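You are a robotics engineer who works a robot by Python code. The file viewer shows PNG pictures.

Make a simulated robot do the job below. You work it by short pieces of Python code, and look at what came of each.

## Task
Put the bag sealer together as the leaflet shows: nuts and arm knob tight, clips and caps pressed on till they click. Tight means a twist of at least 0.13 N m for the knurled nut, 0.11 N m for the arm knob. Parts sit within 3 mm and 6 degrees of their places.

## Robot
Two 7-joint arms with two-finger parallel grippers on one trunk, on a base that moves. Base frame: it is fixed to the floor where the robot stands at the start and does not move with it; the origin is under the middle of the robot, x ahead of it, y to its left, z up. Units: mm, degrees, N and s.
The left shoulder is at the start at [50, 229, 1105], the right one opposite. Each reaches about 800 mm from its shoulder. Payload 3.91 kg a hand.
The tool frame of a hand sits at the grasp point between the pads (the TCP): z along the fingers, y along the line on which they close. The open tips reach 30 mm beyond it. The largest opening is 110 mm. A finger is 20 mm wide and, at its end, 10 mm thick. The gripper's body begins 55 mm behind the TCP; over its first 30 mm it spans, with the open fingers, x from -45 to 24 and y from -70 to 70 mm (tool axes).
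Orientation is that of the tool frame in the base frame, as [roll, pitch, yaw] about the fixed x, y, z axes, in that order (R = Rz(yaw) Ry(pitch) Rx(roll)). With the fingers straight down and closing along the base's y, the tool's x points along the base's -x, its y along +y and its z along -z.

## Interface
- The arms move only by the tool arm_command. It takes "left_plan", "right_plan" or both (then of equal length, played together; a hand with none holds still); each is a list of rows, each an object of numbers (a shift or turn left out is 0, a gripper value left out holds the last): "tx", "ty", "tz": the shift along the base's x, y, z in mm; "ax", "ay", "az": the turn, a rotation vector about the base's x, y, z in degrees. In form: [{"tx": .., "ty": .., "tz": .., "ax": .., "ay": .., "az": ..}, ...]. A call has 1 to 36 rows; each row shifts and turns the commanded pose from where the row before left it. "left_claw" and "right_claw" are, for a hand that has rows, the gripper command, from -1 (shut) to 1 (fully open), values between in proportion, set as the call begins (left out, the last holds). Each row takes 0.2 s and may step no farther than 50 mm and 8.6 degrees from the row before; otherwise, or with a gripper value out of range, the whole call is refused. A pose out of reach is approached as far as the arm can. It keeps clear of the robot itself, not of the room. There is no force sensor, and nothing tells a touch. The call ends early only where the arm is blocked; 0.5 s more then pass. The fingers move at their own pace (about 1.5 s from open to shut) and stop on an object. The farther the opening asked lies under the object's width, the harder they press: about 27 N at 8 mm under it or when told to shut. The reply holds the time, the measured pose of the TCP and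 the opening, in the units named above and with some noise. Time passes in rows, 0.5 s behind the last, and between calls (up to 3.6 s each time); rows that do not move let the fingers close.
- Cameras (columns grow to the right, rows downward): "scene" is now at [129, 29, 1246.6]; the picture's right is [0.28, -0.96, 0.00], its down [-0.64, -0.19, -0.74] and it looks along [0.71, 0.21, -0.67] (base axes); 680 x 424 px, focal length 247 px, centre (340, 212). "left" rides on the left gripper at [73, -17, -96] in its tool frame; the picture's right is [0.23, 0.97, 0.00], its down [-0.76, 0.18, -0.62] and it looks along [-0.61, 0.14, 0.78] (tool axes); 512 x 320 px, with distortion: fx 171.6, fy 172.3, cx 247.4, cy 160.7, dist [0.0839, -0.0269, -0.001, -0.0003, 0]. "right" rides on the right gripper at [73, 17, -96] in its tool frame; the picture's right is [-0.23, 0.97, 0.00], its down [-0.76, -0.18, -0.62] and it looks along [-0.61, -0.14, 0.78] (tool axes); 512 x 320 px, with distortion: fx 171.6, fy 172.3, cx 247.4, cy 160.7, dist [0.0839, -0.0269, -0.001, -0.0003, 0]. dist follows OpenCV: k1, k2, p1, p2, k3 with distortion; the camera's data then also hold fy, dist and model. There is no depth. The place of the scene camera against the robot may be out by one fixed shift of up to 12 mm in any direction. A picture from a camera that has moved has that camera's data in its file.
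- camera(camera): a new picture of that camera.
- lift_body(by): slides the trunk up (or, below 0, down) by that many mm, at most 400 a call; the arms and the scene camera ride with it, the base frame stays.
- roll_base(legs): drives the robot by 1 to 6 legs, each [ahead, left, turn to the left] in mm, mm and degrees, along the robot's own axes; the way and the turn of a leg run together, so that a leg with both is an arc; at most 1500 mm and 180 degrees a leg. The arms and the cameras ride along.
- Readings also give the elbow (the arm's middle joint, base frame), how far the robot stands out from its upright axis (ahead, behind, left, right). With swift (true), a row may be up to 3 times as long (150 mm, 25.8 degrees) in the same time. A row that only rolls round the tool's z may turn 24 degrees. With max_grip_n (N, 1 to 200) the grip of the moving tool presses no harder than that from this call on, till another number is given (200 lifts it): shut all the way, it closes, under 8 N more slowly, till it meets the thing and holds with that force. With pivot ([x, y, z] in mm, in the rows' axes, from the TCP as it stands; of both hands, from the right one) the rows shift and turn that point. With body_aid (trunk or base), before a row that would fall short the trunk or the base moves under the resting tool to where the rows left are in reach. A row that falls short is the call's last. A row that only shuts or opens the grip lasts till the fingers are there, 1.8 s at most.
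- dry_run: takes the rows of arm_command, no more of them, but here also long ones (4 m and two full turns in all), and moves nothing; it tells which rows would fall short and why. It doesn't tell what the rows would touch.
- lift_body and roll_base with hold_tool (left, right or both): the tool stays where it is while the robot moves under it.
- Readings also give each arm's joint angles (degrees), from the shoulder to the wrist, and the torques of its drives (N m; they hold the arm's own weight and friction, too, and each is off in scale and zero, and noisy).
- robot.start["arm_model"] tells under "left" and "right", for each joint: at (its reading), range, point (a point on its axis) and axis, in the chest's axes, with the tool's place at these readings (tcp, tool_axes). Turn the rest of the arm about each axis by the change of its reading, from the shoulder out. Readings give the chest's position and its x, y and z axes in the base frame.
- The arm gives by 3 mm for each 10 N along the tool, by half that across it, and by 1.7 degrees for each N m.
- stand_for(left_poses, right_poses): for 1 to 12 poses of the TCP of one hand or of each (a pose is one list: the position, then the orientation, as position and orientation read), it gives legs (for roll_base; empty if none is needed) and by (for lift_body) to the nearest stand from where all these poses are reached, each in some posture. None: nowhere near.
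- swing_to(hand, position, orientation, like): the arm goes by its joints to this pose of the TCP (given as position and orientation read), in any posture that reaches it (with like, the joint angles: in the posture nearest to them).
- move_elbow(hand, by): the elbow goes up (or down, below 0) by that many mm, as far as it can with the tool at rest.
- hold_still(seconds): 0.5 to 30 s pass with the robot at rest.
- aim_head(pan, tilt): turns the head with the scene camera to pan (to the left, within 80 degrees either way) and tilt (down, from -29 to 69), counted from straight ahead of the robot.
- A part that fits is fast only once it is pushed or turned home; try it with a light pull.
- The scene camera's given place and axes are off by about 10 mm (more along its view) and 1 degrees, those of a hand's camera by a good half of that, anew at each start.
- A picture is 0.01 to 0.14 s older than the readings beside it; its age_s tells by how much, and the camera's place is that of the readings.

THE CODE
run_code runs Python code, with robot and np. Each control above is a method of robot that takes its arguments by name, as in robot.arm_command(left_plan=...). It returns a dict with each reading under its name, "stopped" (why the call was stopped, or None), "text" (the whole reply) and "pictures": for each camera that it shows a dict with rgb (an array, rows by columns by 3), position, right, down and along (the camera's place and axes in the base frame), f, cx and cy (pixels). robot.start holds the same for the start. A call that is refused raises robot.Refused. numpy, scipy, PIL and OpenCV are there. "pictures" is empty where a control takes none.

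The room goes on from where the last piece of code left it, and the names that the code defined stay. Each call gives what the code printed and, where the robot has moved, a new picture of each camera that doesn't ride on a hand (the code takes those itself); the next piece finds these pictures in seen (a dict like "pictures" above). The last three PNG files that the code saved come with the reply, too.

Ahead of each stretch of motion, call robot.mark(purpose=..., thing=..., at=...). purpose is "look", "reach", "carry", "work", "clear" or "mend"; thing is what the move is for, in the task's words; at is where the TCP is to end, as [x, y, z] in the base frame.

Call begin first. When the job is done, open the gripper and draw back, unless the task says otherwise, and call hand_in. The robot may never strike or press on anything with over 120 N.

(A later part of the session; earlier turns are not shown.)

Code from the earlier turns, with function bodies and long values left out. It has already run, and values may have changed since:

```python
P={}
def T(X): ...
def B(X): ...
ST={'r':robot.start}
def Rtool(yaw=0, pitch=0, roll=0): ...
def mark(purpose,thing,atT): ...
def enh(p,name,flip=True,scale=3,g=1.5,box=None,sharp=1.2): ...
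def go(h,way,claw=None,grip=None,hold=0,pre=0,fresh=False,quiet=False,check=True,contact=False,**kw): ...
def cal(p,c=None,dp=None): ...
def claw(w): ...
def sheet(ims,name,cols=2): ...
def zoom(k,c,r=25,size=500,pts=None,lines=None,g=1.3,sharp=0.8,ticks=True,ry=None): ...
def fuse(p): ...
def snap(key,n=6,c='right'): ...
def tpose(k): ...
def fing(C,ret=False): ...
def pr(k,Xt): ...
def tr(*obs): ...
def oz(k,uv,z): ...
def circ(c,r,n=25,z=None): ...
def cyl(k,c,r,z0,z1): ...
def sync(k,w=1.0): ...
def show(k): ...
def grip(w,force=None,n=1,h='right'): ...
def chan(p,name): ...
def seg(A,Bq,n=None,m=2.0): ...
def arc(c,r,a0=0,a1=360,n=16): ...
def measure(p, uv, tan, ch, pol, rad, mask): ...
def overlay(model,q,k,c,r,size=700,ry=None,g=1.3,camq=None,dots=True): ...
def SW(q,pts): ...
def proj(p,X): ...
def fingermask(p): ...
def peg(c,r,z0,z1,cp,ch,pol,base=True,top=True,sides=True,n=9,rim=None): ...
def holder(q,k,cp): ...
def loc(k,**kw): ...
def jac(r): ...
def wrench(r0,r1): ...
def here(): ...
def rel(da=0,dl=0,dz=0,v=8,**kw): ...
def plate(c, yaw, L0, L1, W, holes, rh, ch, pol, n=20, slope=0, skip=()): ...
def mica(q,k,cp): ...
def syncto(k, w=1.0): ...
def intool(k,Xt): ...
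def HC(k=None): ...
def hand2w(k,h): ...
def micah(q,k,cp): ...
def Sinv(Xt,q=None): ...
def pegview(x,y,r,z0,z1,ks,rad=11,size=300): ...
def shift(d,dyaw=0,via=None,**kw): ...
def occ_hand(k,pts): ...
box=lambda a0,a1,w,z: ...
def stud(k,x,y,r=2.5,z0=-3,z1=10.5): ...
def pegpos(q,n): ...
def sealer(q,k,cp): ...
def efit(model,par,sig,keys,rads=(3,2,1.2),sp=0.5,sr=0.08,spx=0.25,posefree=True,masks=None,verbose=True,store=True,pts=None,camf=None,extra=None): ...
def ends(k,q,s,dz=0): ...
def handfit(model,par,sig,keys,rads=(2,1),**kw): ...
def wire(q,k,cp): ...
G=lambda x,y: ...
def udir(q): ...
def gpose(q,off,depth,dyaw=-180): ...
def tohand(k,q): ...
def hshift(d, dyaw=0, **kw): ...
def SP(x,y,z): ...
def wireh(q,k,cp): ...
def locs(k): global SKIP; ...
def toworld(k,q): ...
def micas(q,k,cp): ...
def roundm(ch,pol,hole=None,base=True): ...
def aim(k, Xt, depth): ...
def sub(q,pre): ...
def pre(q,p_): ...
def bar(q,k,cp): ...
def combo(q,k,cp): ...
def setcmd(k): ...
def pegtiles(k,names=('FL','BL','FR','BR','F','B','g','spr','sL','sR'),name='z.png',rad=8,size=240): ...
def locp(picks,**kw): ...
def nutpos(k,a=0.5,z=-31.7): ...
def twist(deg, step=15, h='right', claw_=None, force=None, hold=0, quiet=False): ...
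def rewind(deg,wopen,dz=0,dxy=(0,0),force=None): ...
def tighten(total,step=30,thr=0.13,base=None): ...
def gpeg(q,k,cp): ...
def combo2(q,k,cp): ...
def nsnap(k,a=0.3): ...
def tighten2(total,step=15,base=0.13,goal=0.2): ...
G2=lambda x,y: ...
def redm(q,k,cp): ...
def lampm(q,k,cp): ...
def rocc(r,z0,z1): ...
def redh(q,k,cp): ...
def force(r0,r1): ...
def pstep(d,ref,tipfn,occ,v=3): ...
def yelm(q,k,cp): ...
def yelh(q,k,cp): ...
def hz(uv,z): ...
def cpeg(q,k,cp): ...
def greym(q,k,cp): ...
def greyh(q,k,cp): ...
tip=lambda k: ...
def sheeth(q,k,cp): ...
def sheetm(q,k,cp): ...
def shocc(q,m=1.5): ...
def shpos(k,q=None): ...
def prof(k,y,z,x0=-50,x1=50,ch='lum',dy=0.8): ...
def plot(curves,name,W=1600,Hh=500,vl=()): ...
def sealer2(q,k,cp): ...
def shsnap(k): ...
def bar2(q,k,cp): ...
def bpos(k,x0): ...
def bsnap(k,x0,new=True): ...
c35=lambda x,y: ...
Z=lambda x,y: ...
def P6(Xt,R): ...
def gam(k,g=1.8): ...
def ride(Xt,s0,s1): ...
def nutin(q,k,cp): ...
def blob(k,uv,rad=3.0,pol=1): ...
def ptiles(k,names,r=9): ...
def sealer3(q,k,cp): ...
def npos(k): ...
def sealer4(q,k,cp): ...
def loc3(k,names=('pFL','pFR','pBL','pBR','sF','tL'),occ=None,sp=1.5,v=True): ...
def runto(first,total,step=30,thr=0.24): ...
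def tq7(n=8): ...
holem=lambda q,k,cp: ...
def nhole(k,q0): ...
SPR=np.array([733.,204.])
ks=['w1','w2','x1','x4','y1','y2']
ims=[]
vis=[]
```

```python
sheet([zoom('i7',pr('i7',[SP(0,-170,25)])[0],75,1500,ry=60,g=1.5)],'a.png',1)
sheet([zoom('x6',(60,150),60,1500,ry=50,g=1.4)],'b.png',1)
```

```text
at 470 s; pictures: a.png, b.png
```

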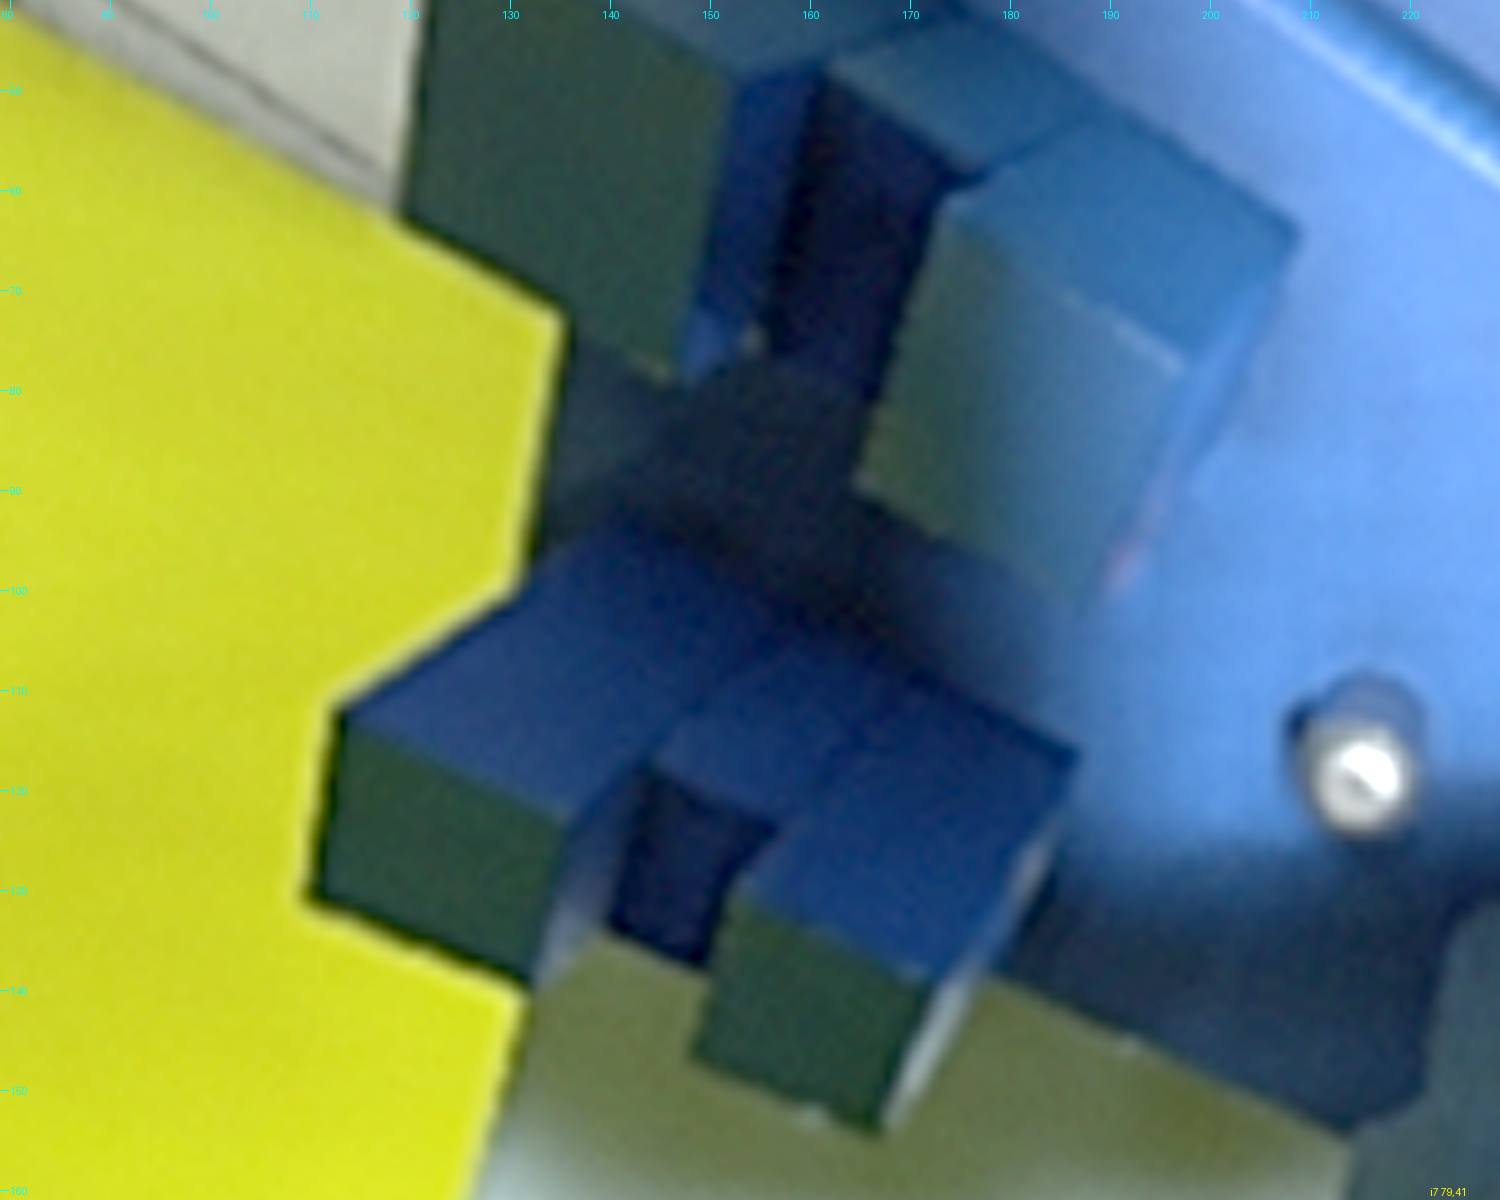

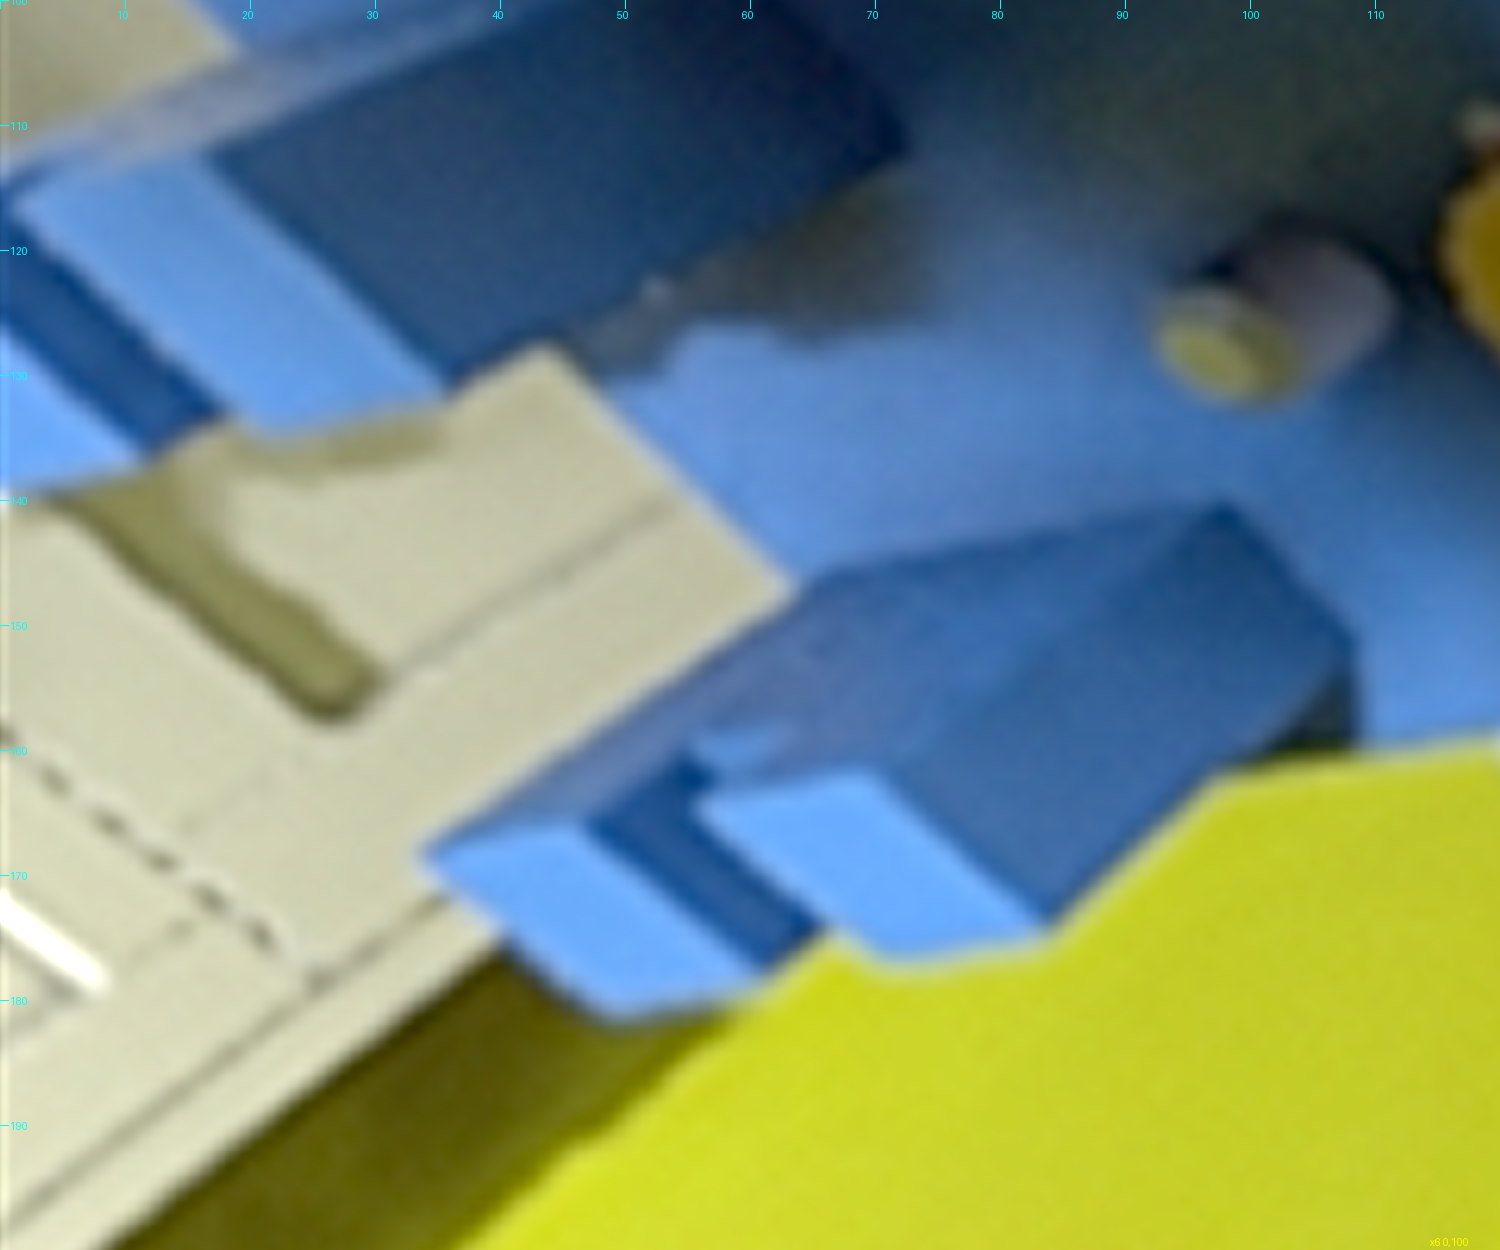

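```python
from scipy.optimize import least_squares
cv={'y3':lambda x,y:(40+x/15,140+y/15),'i7':lambda x,y:(79+x/10,41+y/10),'x6':lambda x,y:(x/12.5,100+y/12.5)}
OB={'y3':[('-o0t',650,487),('-i0t',842,675),('-i1t',660,715),('-o1t',445,537),('-o2t',305,558),('-i2t',522,733),('-i3t',330,778),('-o3t',122,597),('+i0t',1172,950),('+o0t',1308,1092),('+o1t',1147,1120),('+i1t',997,982),('+i2t',875,1000),('+o2t',1025,1140),('+o3t',862,1168),('+i3t',705,1032),('-o0b',1022,150),('+i0b',1437,598)],
'i7':[('-o0t',1190,370),('-i0t',1095,612),('-i1t',855,493),('-o1t',948,205),('-o2t',735,78),('-i2t',672,390),('-i3t',400,220),('+i3t',338,712),('+i2t',570,818),('+o2t',528,992),('+o3t',303,903),('+i1t',735,888),('+i0t',930,980),('+o0t',885,1138),('+o1t',690,1058),('+i2s',645,762),('+i1s',785,825),('+o2s',605,930),('+i0b',1082,757)],
'x6':[('+i0t',868,768),('+o0t',1050,935),('+o1t',880,968),('+i1t',695,798),('+i2t',578,818),('+o2t',768,985),('+o3t',610,1028),('+i3t',418,853),('-i0t',452,398),('-o0t',208,152),('+i0b',1222,503)]}
nm=['xi','xo','y0','y1','y2','y3','zt','zs','zb','xc']
def ppt(q,c): return [(1 if c[0]=='+' else -1)*q['x'+c[1]]+q['xc'],q['y'+c[2]],q['z'+c[3]]]
def f(x):
    q=dict(zip(nm,x)); r=[]
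    for i,k in enumerate(OB):
        cq=cal(P[k],dp=P[k]['dp']+np.r_[x[10+3*i:13+3*i],0,0,0])
        for c,u,v in OB[k]: r+=list((proj(cq,B(np.array([SP(*ppt(q,c))])))[0]-cv[k](u,v))/0.4)
    return np.r_[r,x[10:]/0.6]
s=least_squares(f,[15,30,-150,-163,-171,-184,40,30,-3,0]+[0]*9); PO=dict(zip(nm,s.x)); print({k:round(v,2) for k,v in PO.items()},s.x[10:],np.sqrt(np.mean(s.fun**2)))
tr(('x6',(96.8,128.6)),('y3',(138.9,172.8)),('p18',(329.5,163)),('i7',(215.3,119.3)))
print(Sinv(_) if False else Sinv(tr(('x6',(96.8,128.6)),('y3',(138.9,172.8)),('p18',(329.5,163)),('i7',(215.3,119.3)))))
```

```text
{'xi': np.float64(14.65), 'xo': np.float64(30.11), 'y0': np.float64(-151.28), 'y1': np.float64(-164.35), 'y2': np.float64(-173.77), 'y3': np.float64(-186.63), 'zt': np.float64(33.24), 'zs': np.float64(24.46), 'zb': np.float64(-1.89), 'xc': np.float64(0.62)} [-0.2  -0.96  0.02  0.06  0.18  0.44  0.14  0.78 -0.46] 1.14635807072067
[ 588.1  -515.13  863.59] [1.2, 1.8, 0.9, 0.4]
[ 588.1  -515.13  863.59] [1.2, 1.8, 0.9, 0.4]
[  -0.03 -131.91    8.3 ]
at 470 s; pictures: none, as the robot has not moved
```

```python
SPR=np.array([732.7,205.0,849.0]); mark('reach','spring',SPR)
h0=here()
go('right',[(B(h0+[0,0,38]),None,22),(B([650,90,925]),Rtool(112),42),(B(SPR+[0,-2,38]),Rtool(115),28)],hold=1,blend=30)
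snap('z1'); show('z1')
sheet([zoom('z1',(250,125),40,900,lines=cyl('z1',SPR,7.5,808.4,831))],'a.png',1)
```

```text
rows 22 err T [-1.8   2.77  1.2 ] rot [-0.18 -0.08 -0.3 ]
right T [730.9  205.77 888.2 ] zdir [ 0. -0. -1.] yaw 114.7 w 27.8 q [79.2, 22.9, -70.3, 46.6, -108.2, 94.4, 130.5]
t 474.5 base [112.07 -52.57] 44.0 chest z 1109.8 stopped None
z1 TCP [730.36 206.43 888.06] zdir [  0.14  -0.28 -57.3 ] yaw 114.73 w 27.8 ('cmd-diff', array([-2.34,  3.43,  1.06]))
at 474 s; pictures: scene, a.png
```

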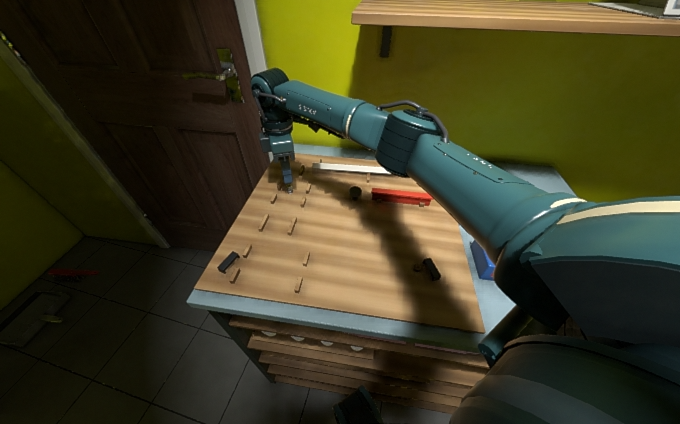

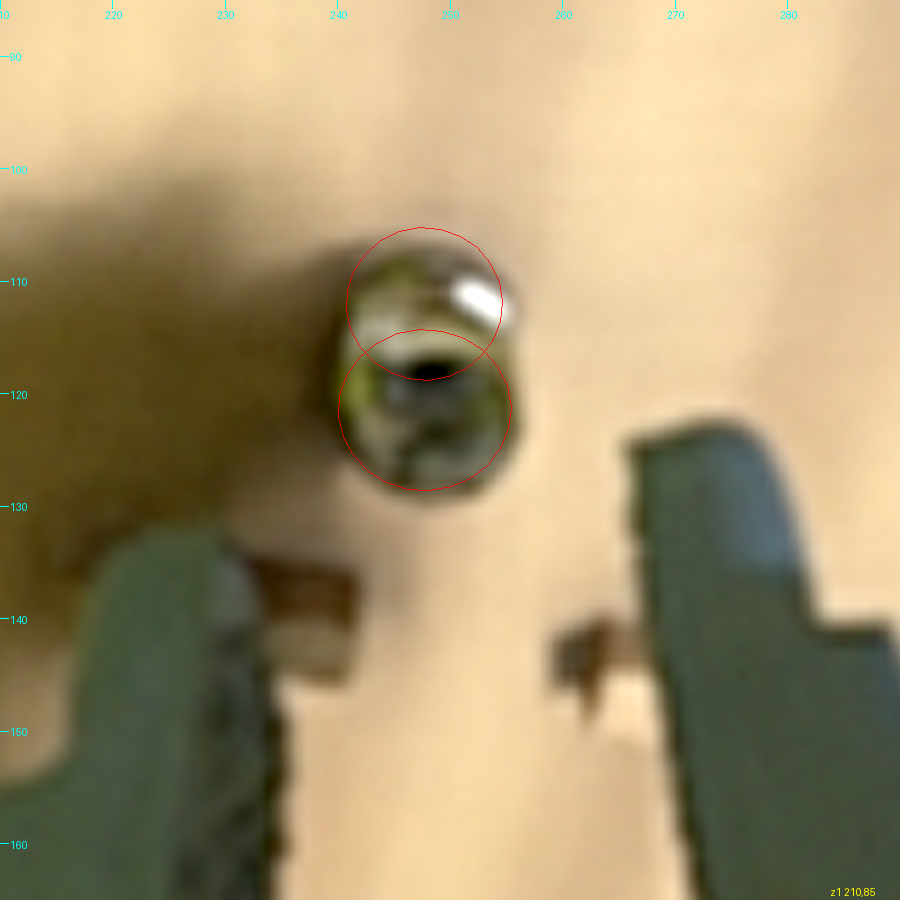

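```python
shift([1.25,-0.5,-42],via=[1.25,-0.5,-20],v=15,blend=8,claw=claw(25))
snap('z2'); show('z2')
sheet([zoom('z2',(250,135),35,900,lines=cyl('z2',[731.6,205.9],7.8,808.4,831),g=1.6)],'a.png',1)
```

```text
rows 5 err T [-1.16  3.88  1.7 ] rot [-0.14 -0.17 -0.3 ]
right T [732.79 206.38 846.7 ] zdir [ 0. -0. -1.] yaw 114.7 w 25.0 q [75.8, 21.7, -71.2, 43.8, -109.1, 89.8, 129.1]
t 475.8 base [112.11 -52.48] 44.0 chest z 1109.8 stopped None
z2 TCP [732.27 206.75 845.8 ] zdir [  0.21  -0.22 -57.3 ] yaw 114.72 w 25.0 ('cmd-diff', array([-1.68,  4.25,  0.8 ]))
at 476 s; pictures: scene, a.png
```

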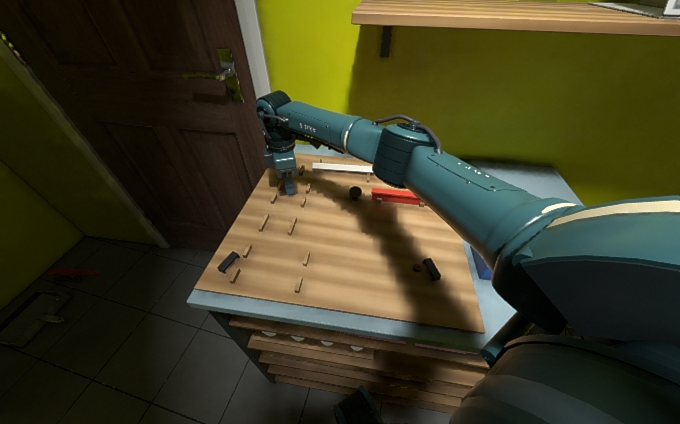

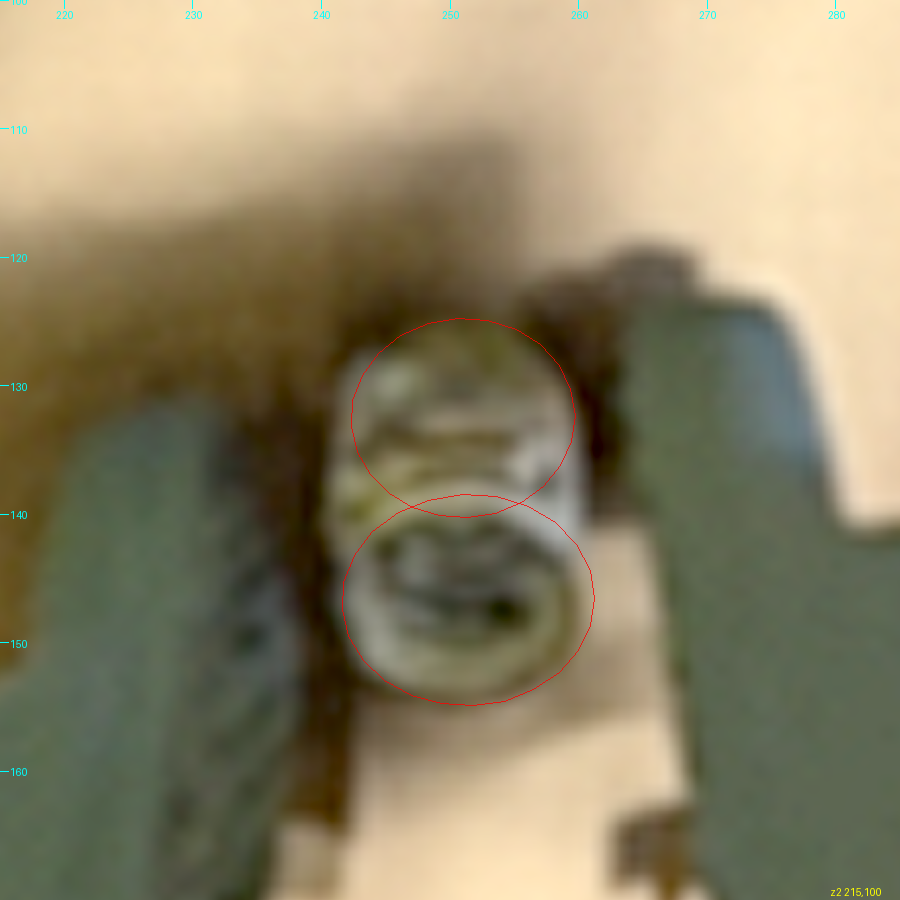

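```python
grip(0,14)
snap('z3'); ZS=tpose('z3')[0][2]-808.4; print(ZS)
def hl(a,l,r,z): return proj(HC(),B(circ([a,l],r,z=z)))
a=zoom('z3',(250,135),30,600,lines=[hl(-1.2,0,7.8,-ZS),hl(-1.2,0,7.8,-ZS+22.5)],g=1.6)
mark('carry','spring',SP(0,-132,ZS-2))
Xs=SP(0,-132+1.2,8.3+9+ZS); Rn=Rtool(90.6)
h0=here()
go('right',[(B(h0+[0,0,40]),None,18),(B([650,70,935]),Rtool(108),36),(B(Xs+[3,30,18]),Rn,42),(B(Xs+[0,-2.5,-0.5]),Rn,14)],hold=1,blend=25)
snap('z4'); P['z4']['occ']=rocc(8,-ZS,-ZS+22.5); loc3('z4',occ=P['z4']['occ'],names=('pFR','pBR'))
b=zoom('z4',(250,130),30,600,lines=[hl(-1.2,0,7.8,-ZS),hl(-1.2,0,7.8,-ZS+22.5)]+cyl('z4',SP(0,-132,0),5,853.3,861),g=1.4)
sheet([a,b],'a.png',2); enh(P['z4'],'b.png',False,3.5,g=1.4)
print(Sinv(hand2w('z4',[-1.2,0,-ZS])))
```

```text
w 14.3 t 476.8 tq [19.3, 0.36, 5.72, 0.29, 0.07, 0.06, 0.14] None
37.24992803006603
rows 26 err T [-1.24  1.14  0.66] rot [ 0.1  0.1 -0.3]
right T [ 586.88 -515.38  910.  ] zdir [-0.  0. -1.] yaw 90.3 w 14.2 q [73.0, 141.1, -92.7, 97.3, -78.2, 75.2, 88.0]
t 482.1 base [112.11 -52.48] 44.0 chest z 1106.6 stopped None
  z4 16 med 0.08 in 1.00 [ 0.27  1.84  1.32  0.02  0.01 -0.02]
z4 TCP [ 587.55 -512.77  911.54] zdir [ -0.06   0.08 -57.3 ] yaw 90.31 w 14.2 ('cmd-diff', array([-0.57,  3.76,  2.2 ]))
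[  -0.6  -130.68   19.  ]
at 482 s; pictures: scene, a.png, b.png
```

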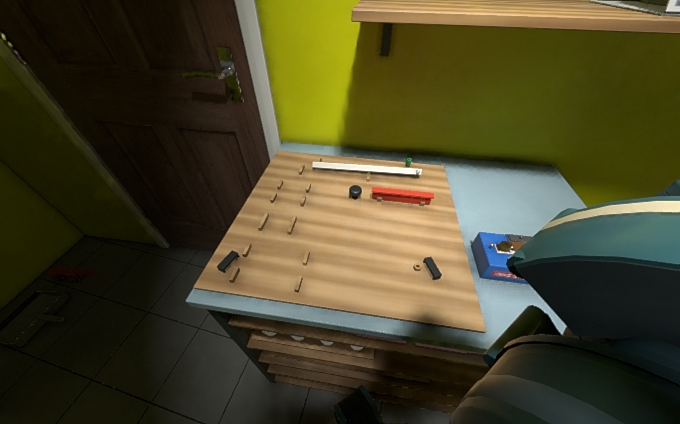

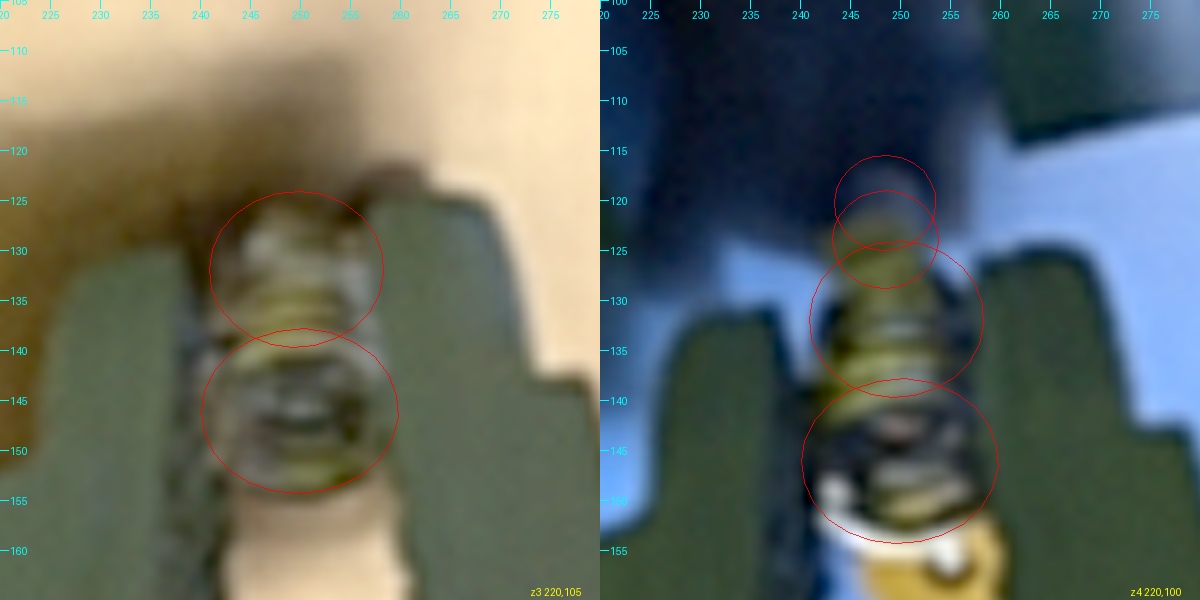

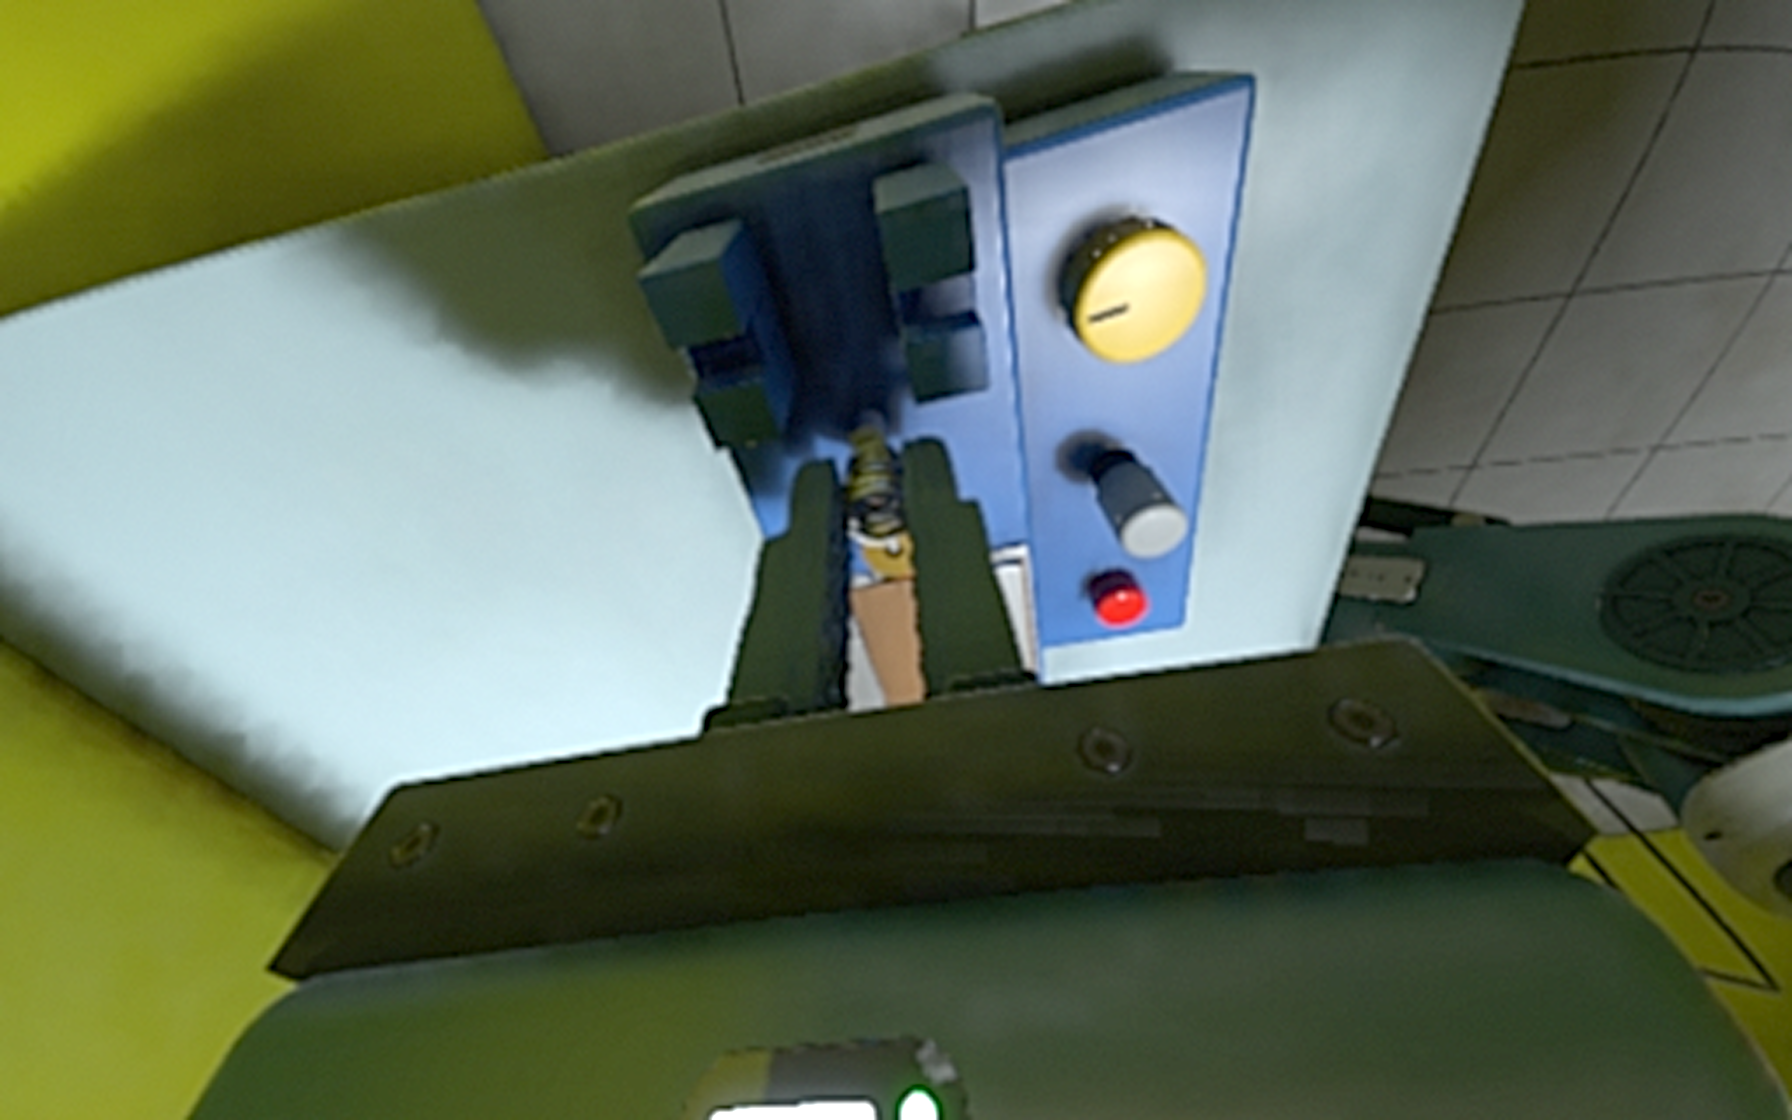

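```python
def postlines(k,q=None):
    q=q or PO; L=[]
    for s in '+-':
        for a,b in('01','23'): L.append(pr(k,[SP(*ppt(q,s+c+'t')) for c in('i'+a,'o'+a,'o'+b,'i'+b,'i'+a)]))
    return L
sheet([zoom('z4',(235,90),60,1500,ry=55,lines=postlines('z4')+cyl('z4',SP(0,-132,0),5,853.3,861),g=2.0)],'a.png',1)
```

```text
at 482 s; pictures: a.png
```

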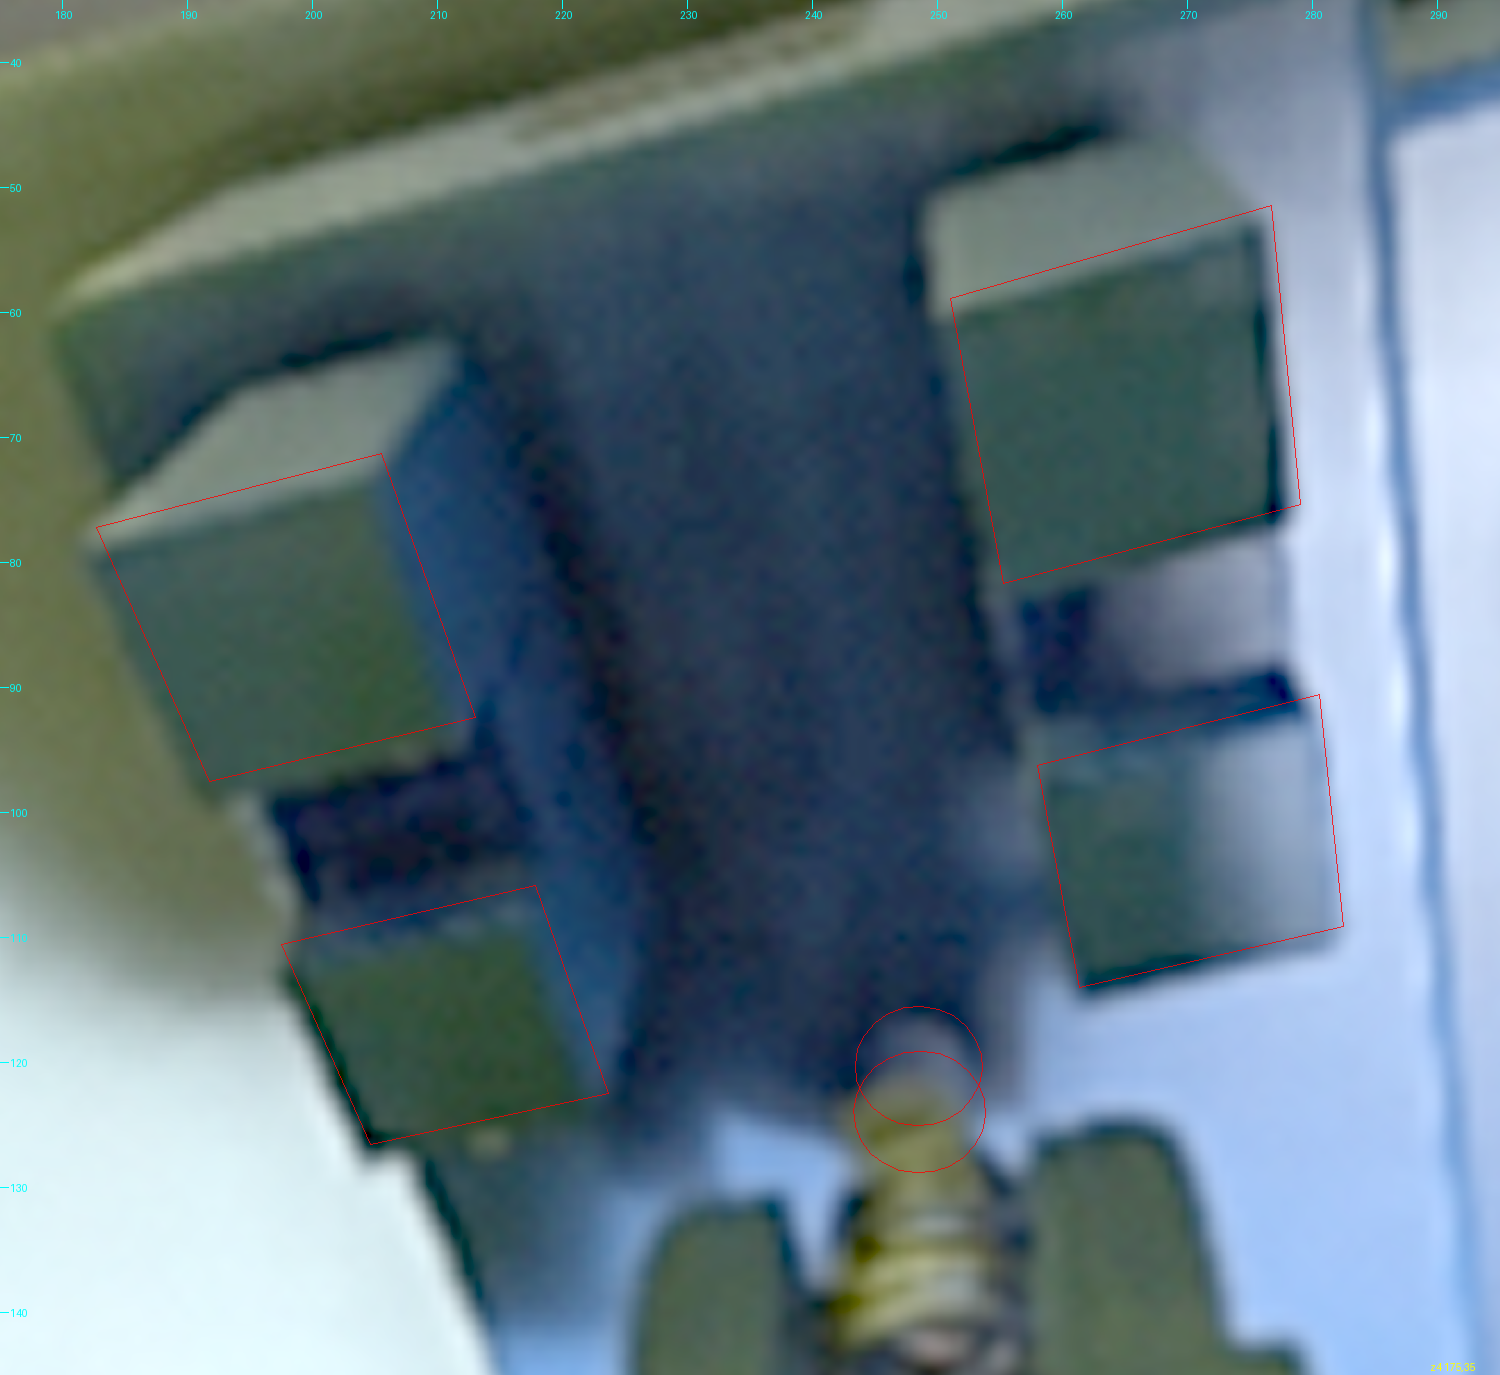

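```python
cv['z4']=lambda x,y:(175+x/12.5,35+y/12.5)
OB['z4']=[('+o3t',88,552),('+i3t',372,480),('+i2t',462,745),('+o2t',205,803),('+o1t',280,965),('+i1t',525,915),('+i0t',595,1118),('+o0t',368,1160),('-i3t',938,322),('-o3t',1258,228),('-o2t',1288,525),('-i2t',995,603),('-i1t',1030,785),('-o1t',1305,715),('-o0t',1335,942),('-i0t',1080,998)]
def f(x):
    q=dict(zip(nm,x)); r=[]
    for i,k in enumerate(OB):
        cq=cal(P[k],dp=P[k]['dp']+np.r_[x[10+3*i:13+3*i],0,0,0])
        for c,u,v in OB[k]: r+=list((proj(cq,B(np.array([SP(*ppt(q,c))])))[0]-cv[k](u,v))/0.4)
    return np.r_[r,x[10:19]/0.5,x[19:]/1.5]
s=least_squares(f,[PO[n] for n in nm]+[0]*12); PO=dict(zip(nm,s.x)); print({k:round(float(v),2) for k,v in PO.items()},s.x[10:],np.sqrt(np.mean(s.fun**2)))
P['z4']['dp']=P['z4']['dp']+np.r_[s.x[19:],0,0,0]; show('z4')
print(Sinv(hand2w('z4',[-1.2,0,-ZS])))
sheet([zoom('z4',(249,130),26,1000,lines=cyl('z4',SP(0,-132,0),5,853.3,861)+[hl(-1.2,0,7.4,-ZS),hl(-1.2,0,7.4,-ZS+22.5)],g=2.0)],'a.png',1)
```

```text
{'xi': 14.7, 'xo': 30.06, 'y0': -151.21, 'y1': -164.22, 'y2': -173.65, 'y3': -186.52, 'zt': 33.34, 'zs': 24.53, 'zb': -1.8, 'xc': 0.6} [-0.21 -0.91  0.09  0.06  0.27  0.43  0.18  0.74 -0.46 -0.39 -0.9  -0.5 ] 1.0728847297093083
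z4 TCP [ 586.84 -513.44  911.04] zdir [ -0.06   0.08 -57.3 ] yaw 90.31 w 14.2 ('cmd-diff', array([-1.28,  3.08,  1.7 ]))
[  -1.32 -131.35   18.5 ]
at 482 s; pictures: a.png
```

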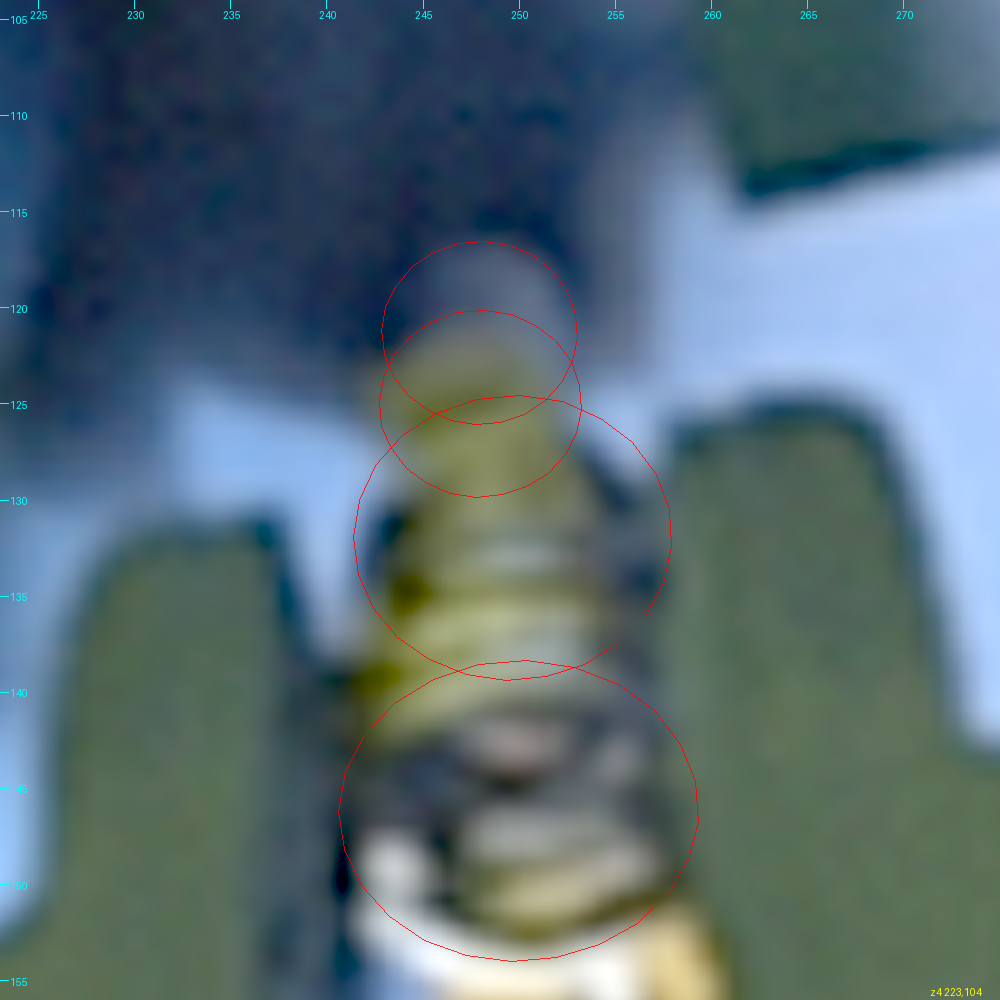

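```python
r0=ST['r']
shift([1.25,-1.3,-8],via=[1.25,-1.3,-4],v=4,blend=2,hold=0,quiet=True)
snap('z5')
print(T(tpose('z5')[0]),T(tpose('z4')[0]-B(P['z4']['dp'][:3])*0))
P['z5']['dp']=P['z4']['dp'].copy()
sheet([zoom('z5',(235,95),60,1200,ry=60,lines=postlines('z5')+cyl('z5',SP(0,-132,0),5,853.3,861)+[hl(-0.5,0,7.4,-ZS)],g=2.0)],'a.png',1); print(Sinv(hand2w('z5',[-0.5,0,-ZS])))
```

```text
[ 586.81 -515.17  901.88] [ 586.84 -513.44  911.04]
[  -1.01 -131.46   10.19]
at 483 s; pictures: scene, a.png
```

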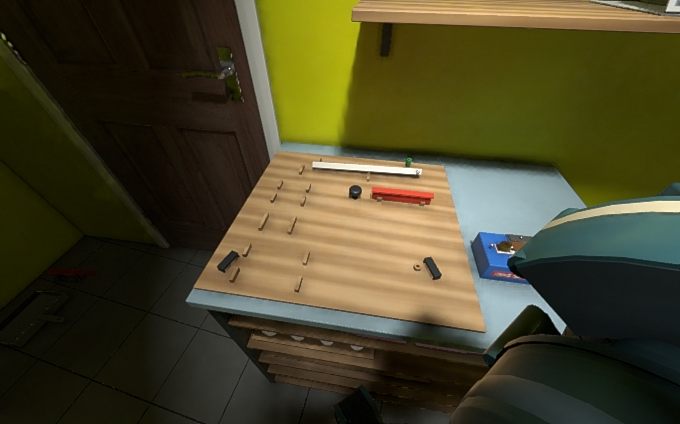

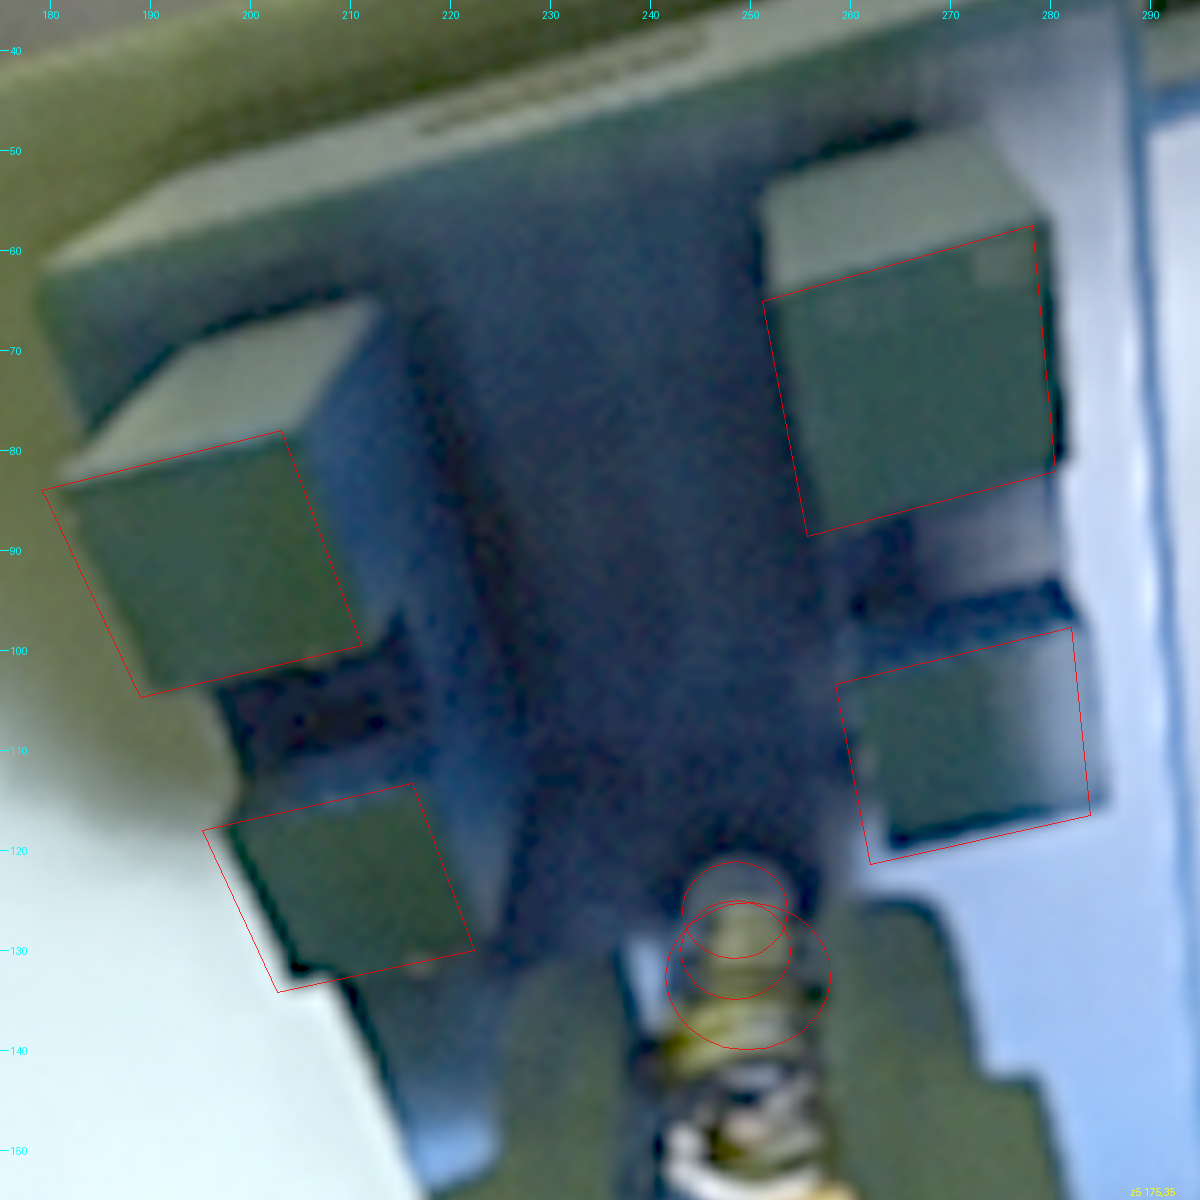

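```python
shift([0,-0.6,-5.5],via=[0,-0.6,-0.8],v=2.2,blend=0.5,contact=True,quiet=True)
F_=force(r0,ST['r']); print(F_)
if abs(F_[2])<3:
    shift([0,0,-6.3],v=2.5,contact=True); print(force(r0,ST['r']))
snap('z6'); P['z6']['dp']=P['z4']['dp'].copy()
sheet([zoom('z6',(240,115),50,1000,ry=50,lines=postlines('z6')+cyl('z6',SP(0,-132,0),5,853.3,861)+[hl(-0.5,0,7.4,-ZS)],g=2.0)],'a.png',1); print(Sinv(hand2w('z6',[-0.5,0,-ZS])))
```

```text
[ 0.17 -0.3  -1.35]
rows 5 err T [-1.28  2.31  0.56] rot [-0.   0.1 -0.3]
right T [ 588.09 -516.11  890.1 ] zdir [-0. -0. -1.] yaw 90.3 w 14.2 q [73.9, 139.9, -96.0, 96.6, -79.2, 72.5, 87.9]
t 485.5 base [112.11 -52.48] 44.0 chest z 1106.6 stopped None
[ 0.24  0.02 -0.73]
[  -0.56 -132.15   -1.96]
at 485 s; pictures: scene, a.png
```

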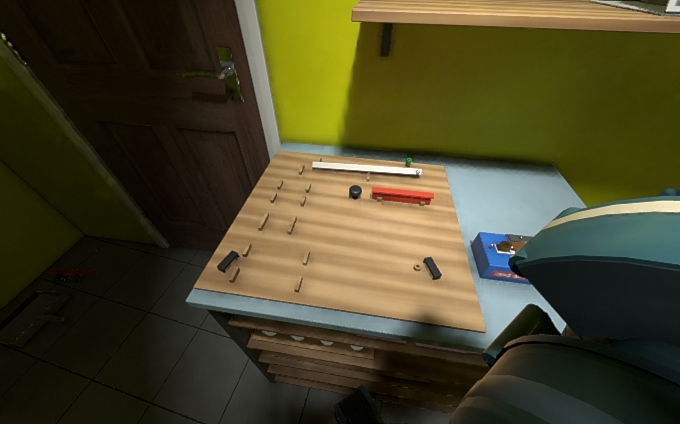

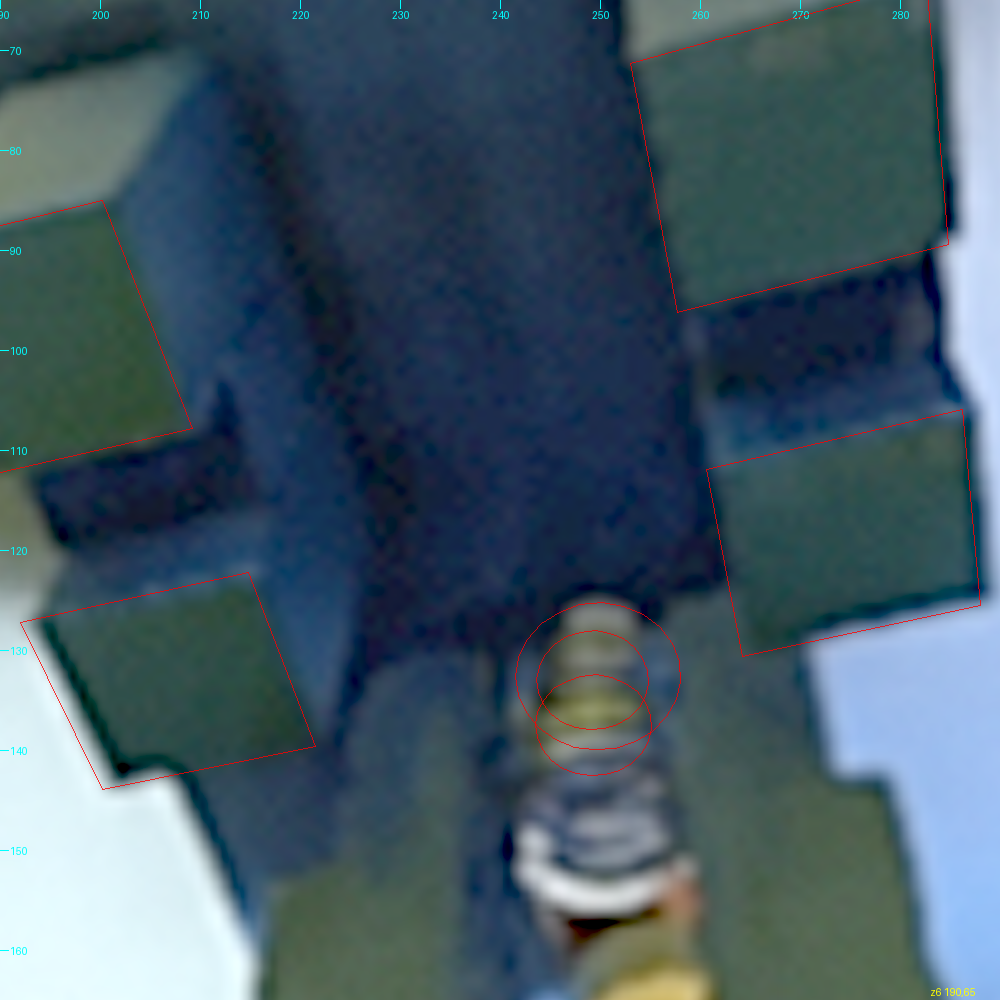

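```python
mark('clear','spring',here()+[0,0,50])
grip(25,n=2)
snap('z7'); P['z7']['dp']=P['z4']['dp'].copy()
sheet([zoom('z7',(245,130),35,1000,lines=postlines('z7')+cyl('z7',SP(0,-132,0),7.4,853.3,875.8),g=2.0)],'a.png',1)
```

```text
w 25.7 t 486.2 tq [-6.08, 3.72, 8.68, -1.6, 0.04, 0.06, 0.17] None
at 486 s; pictures: scene, a.png
```

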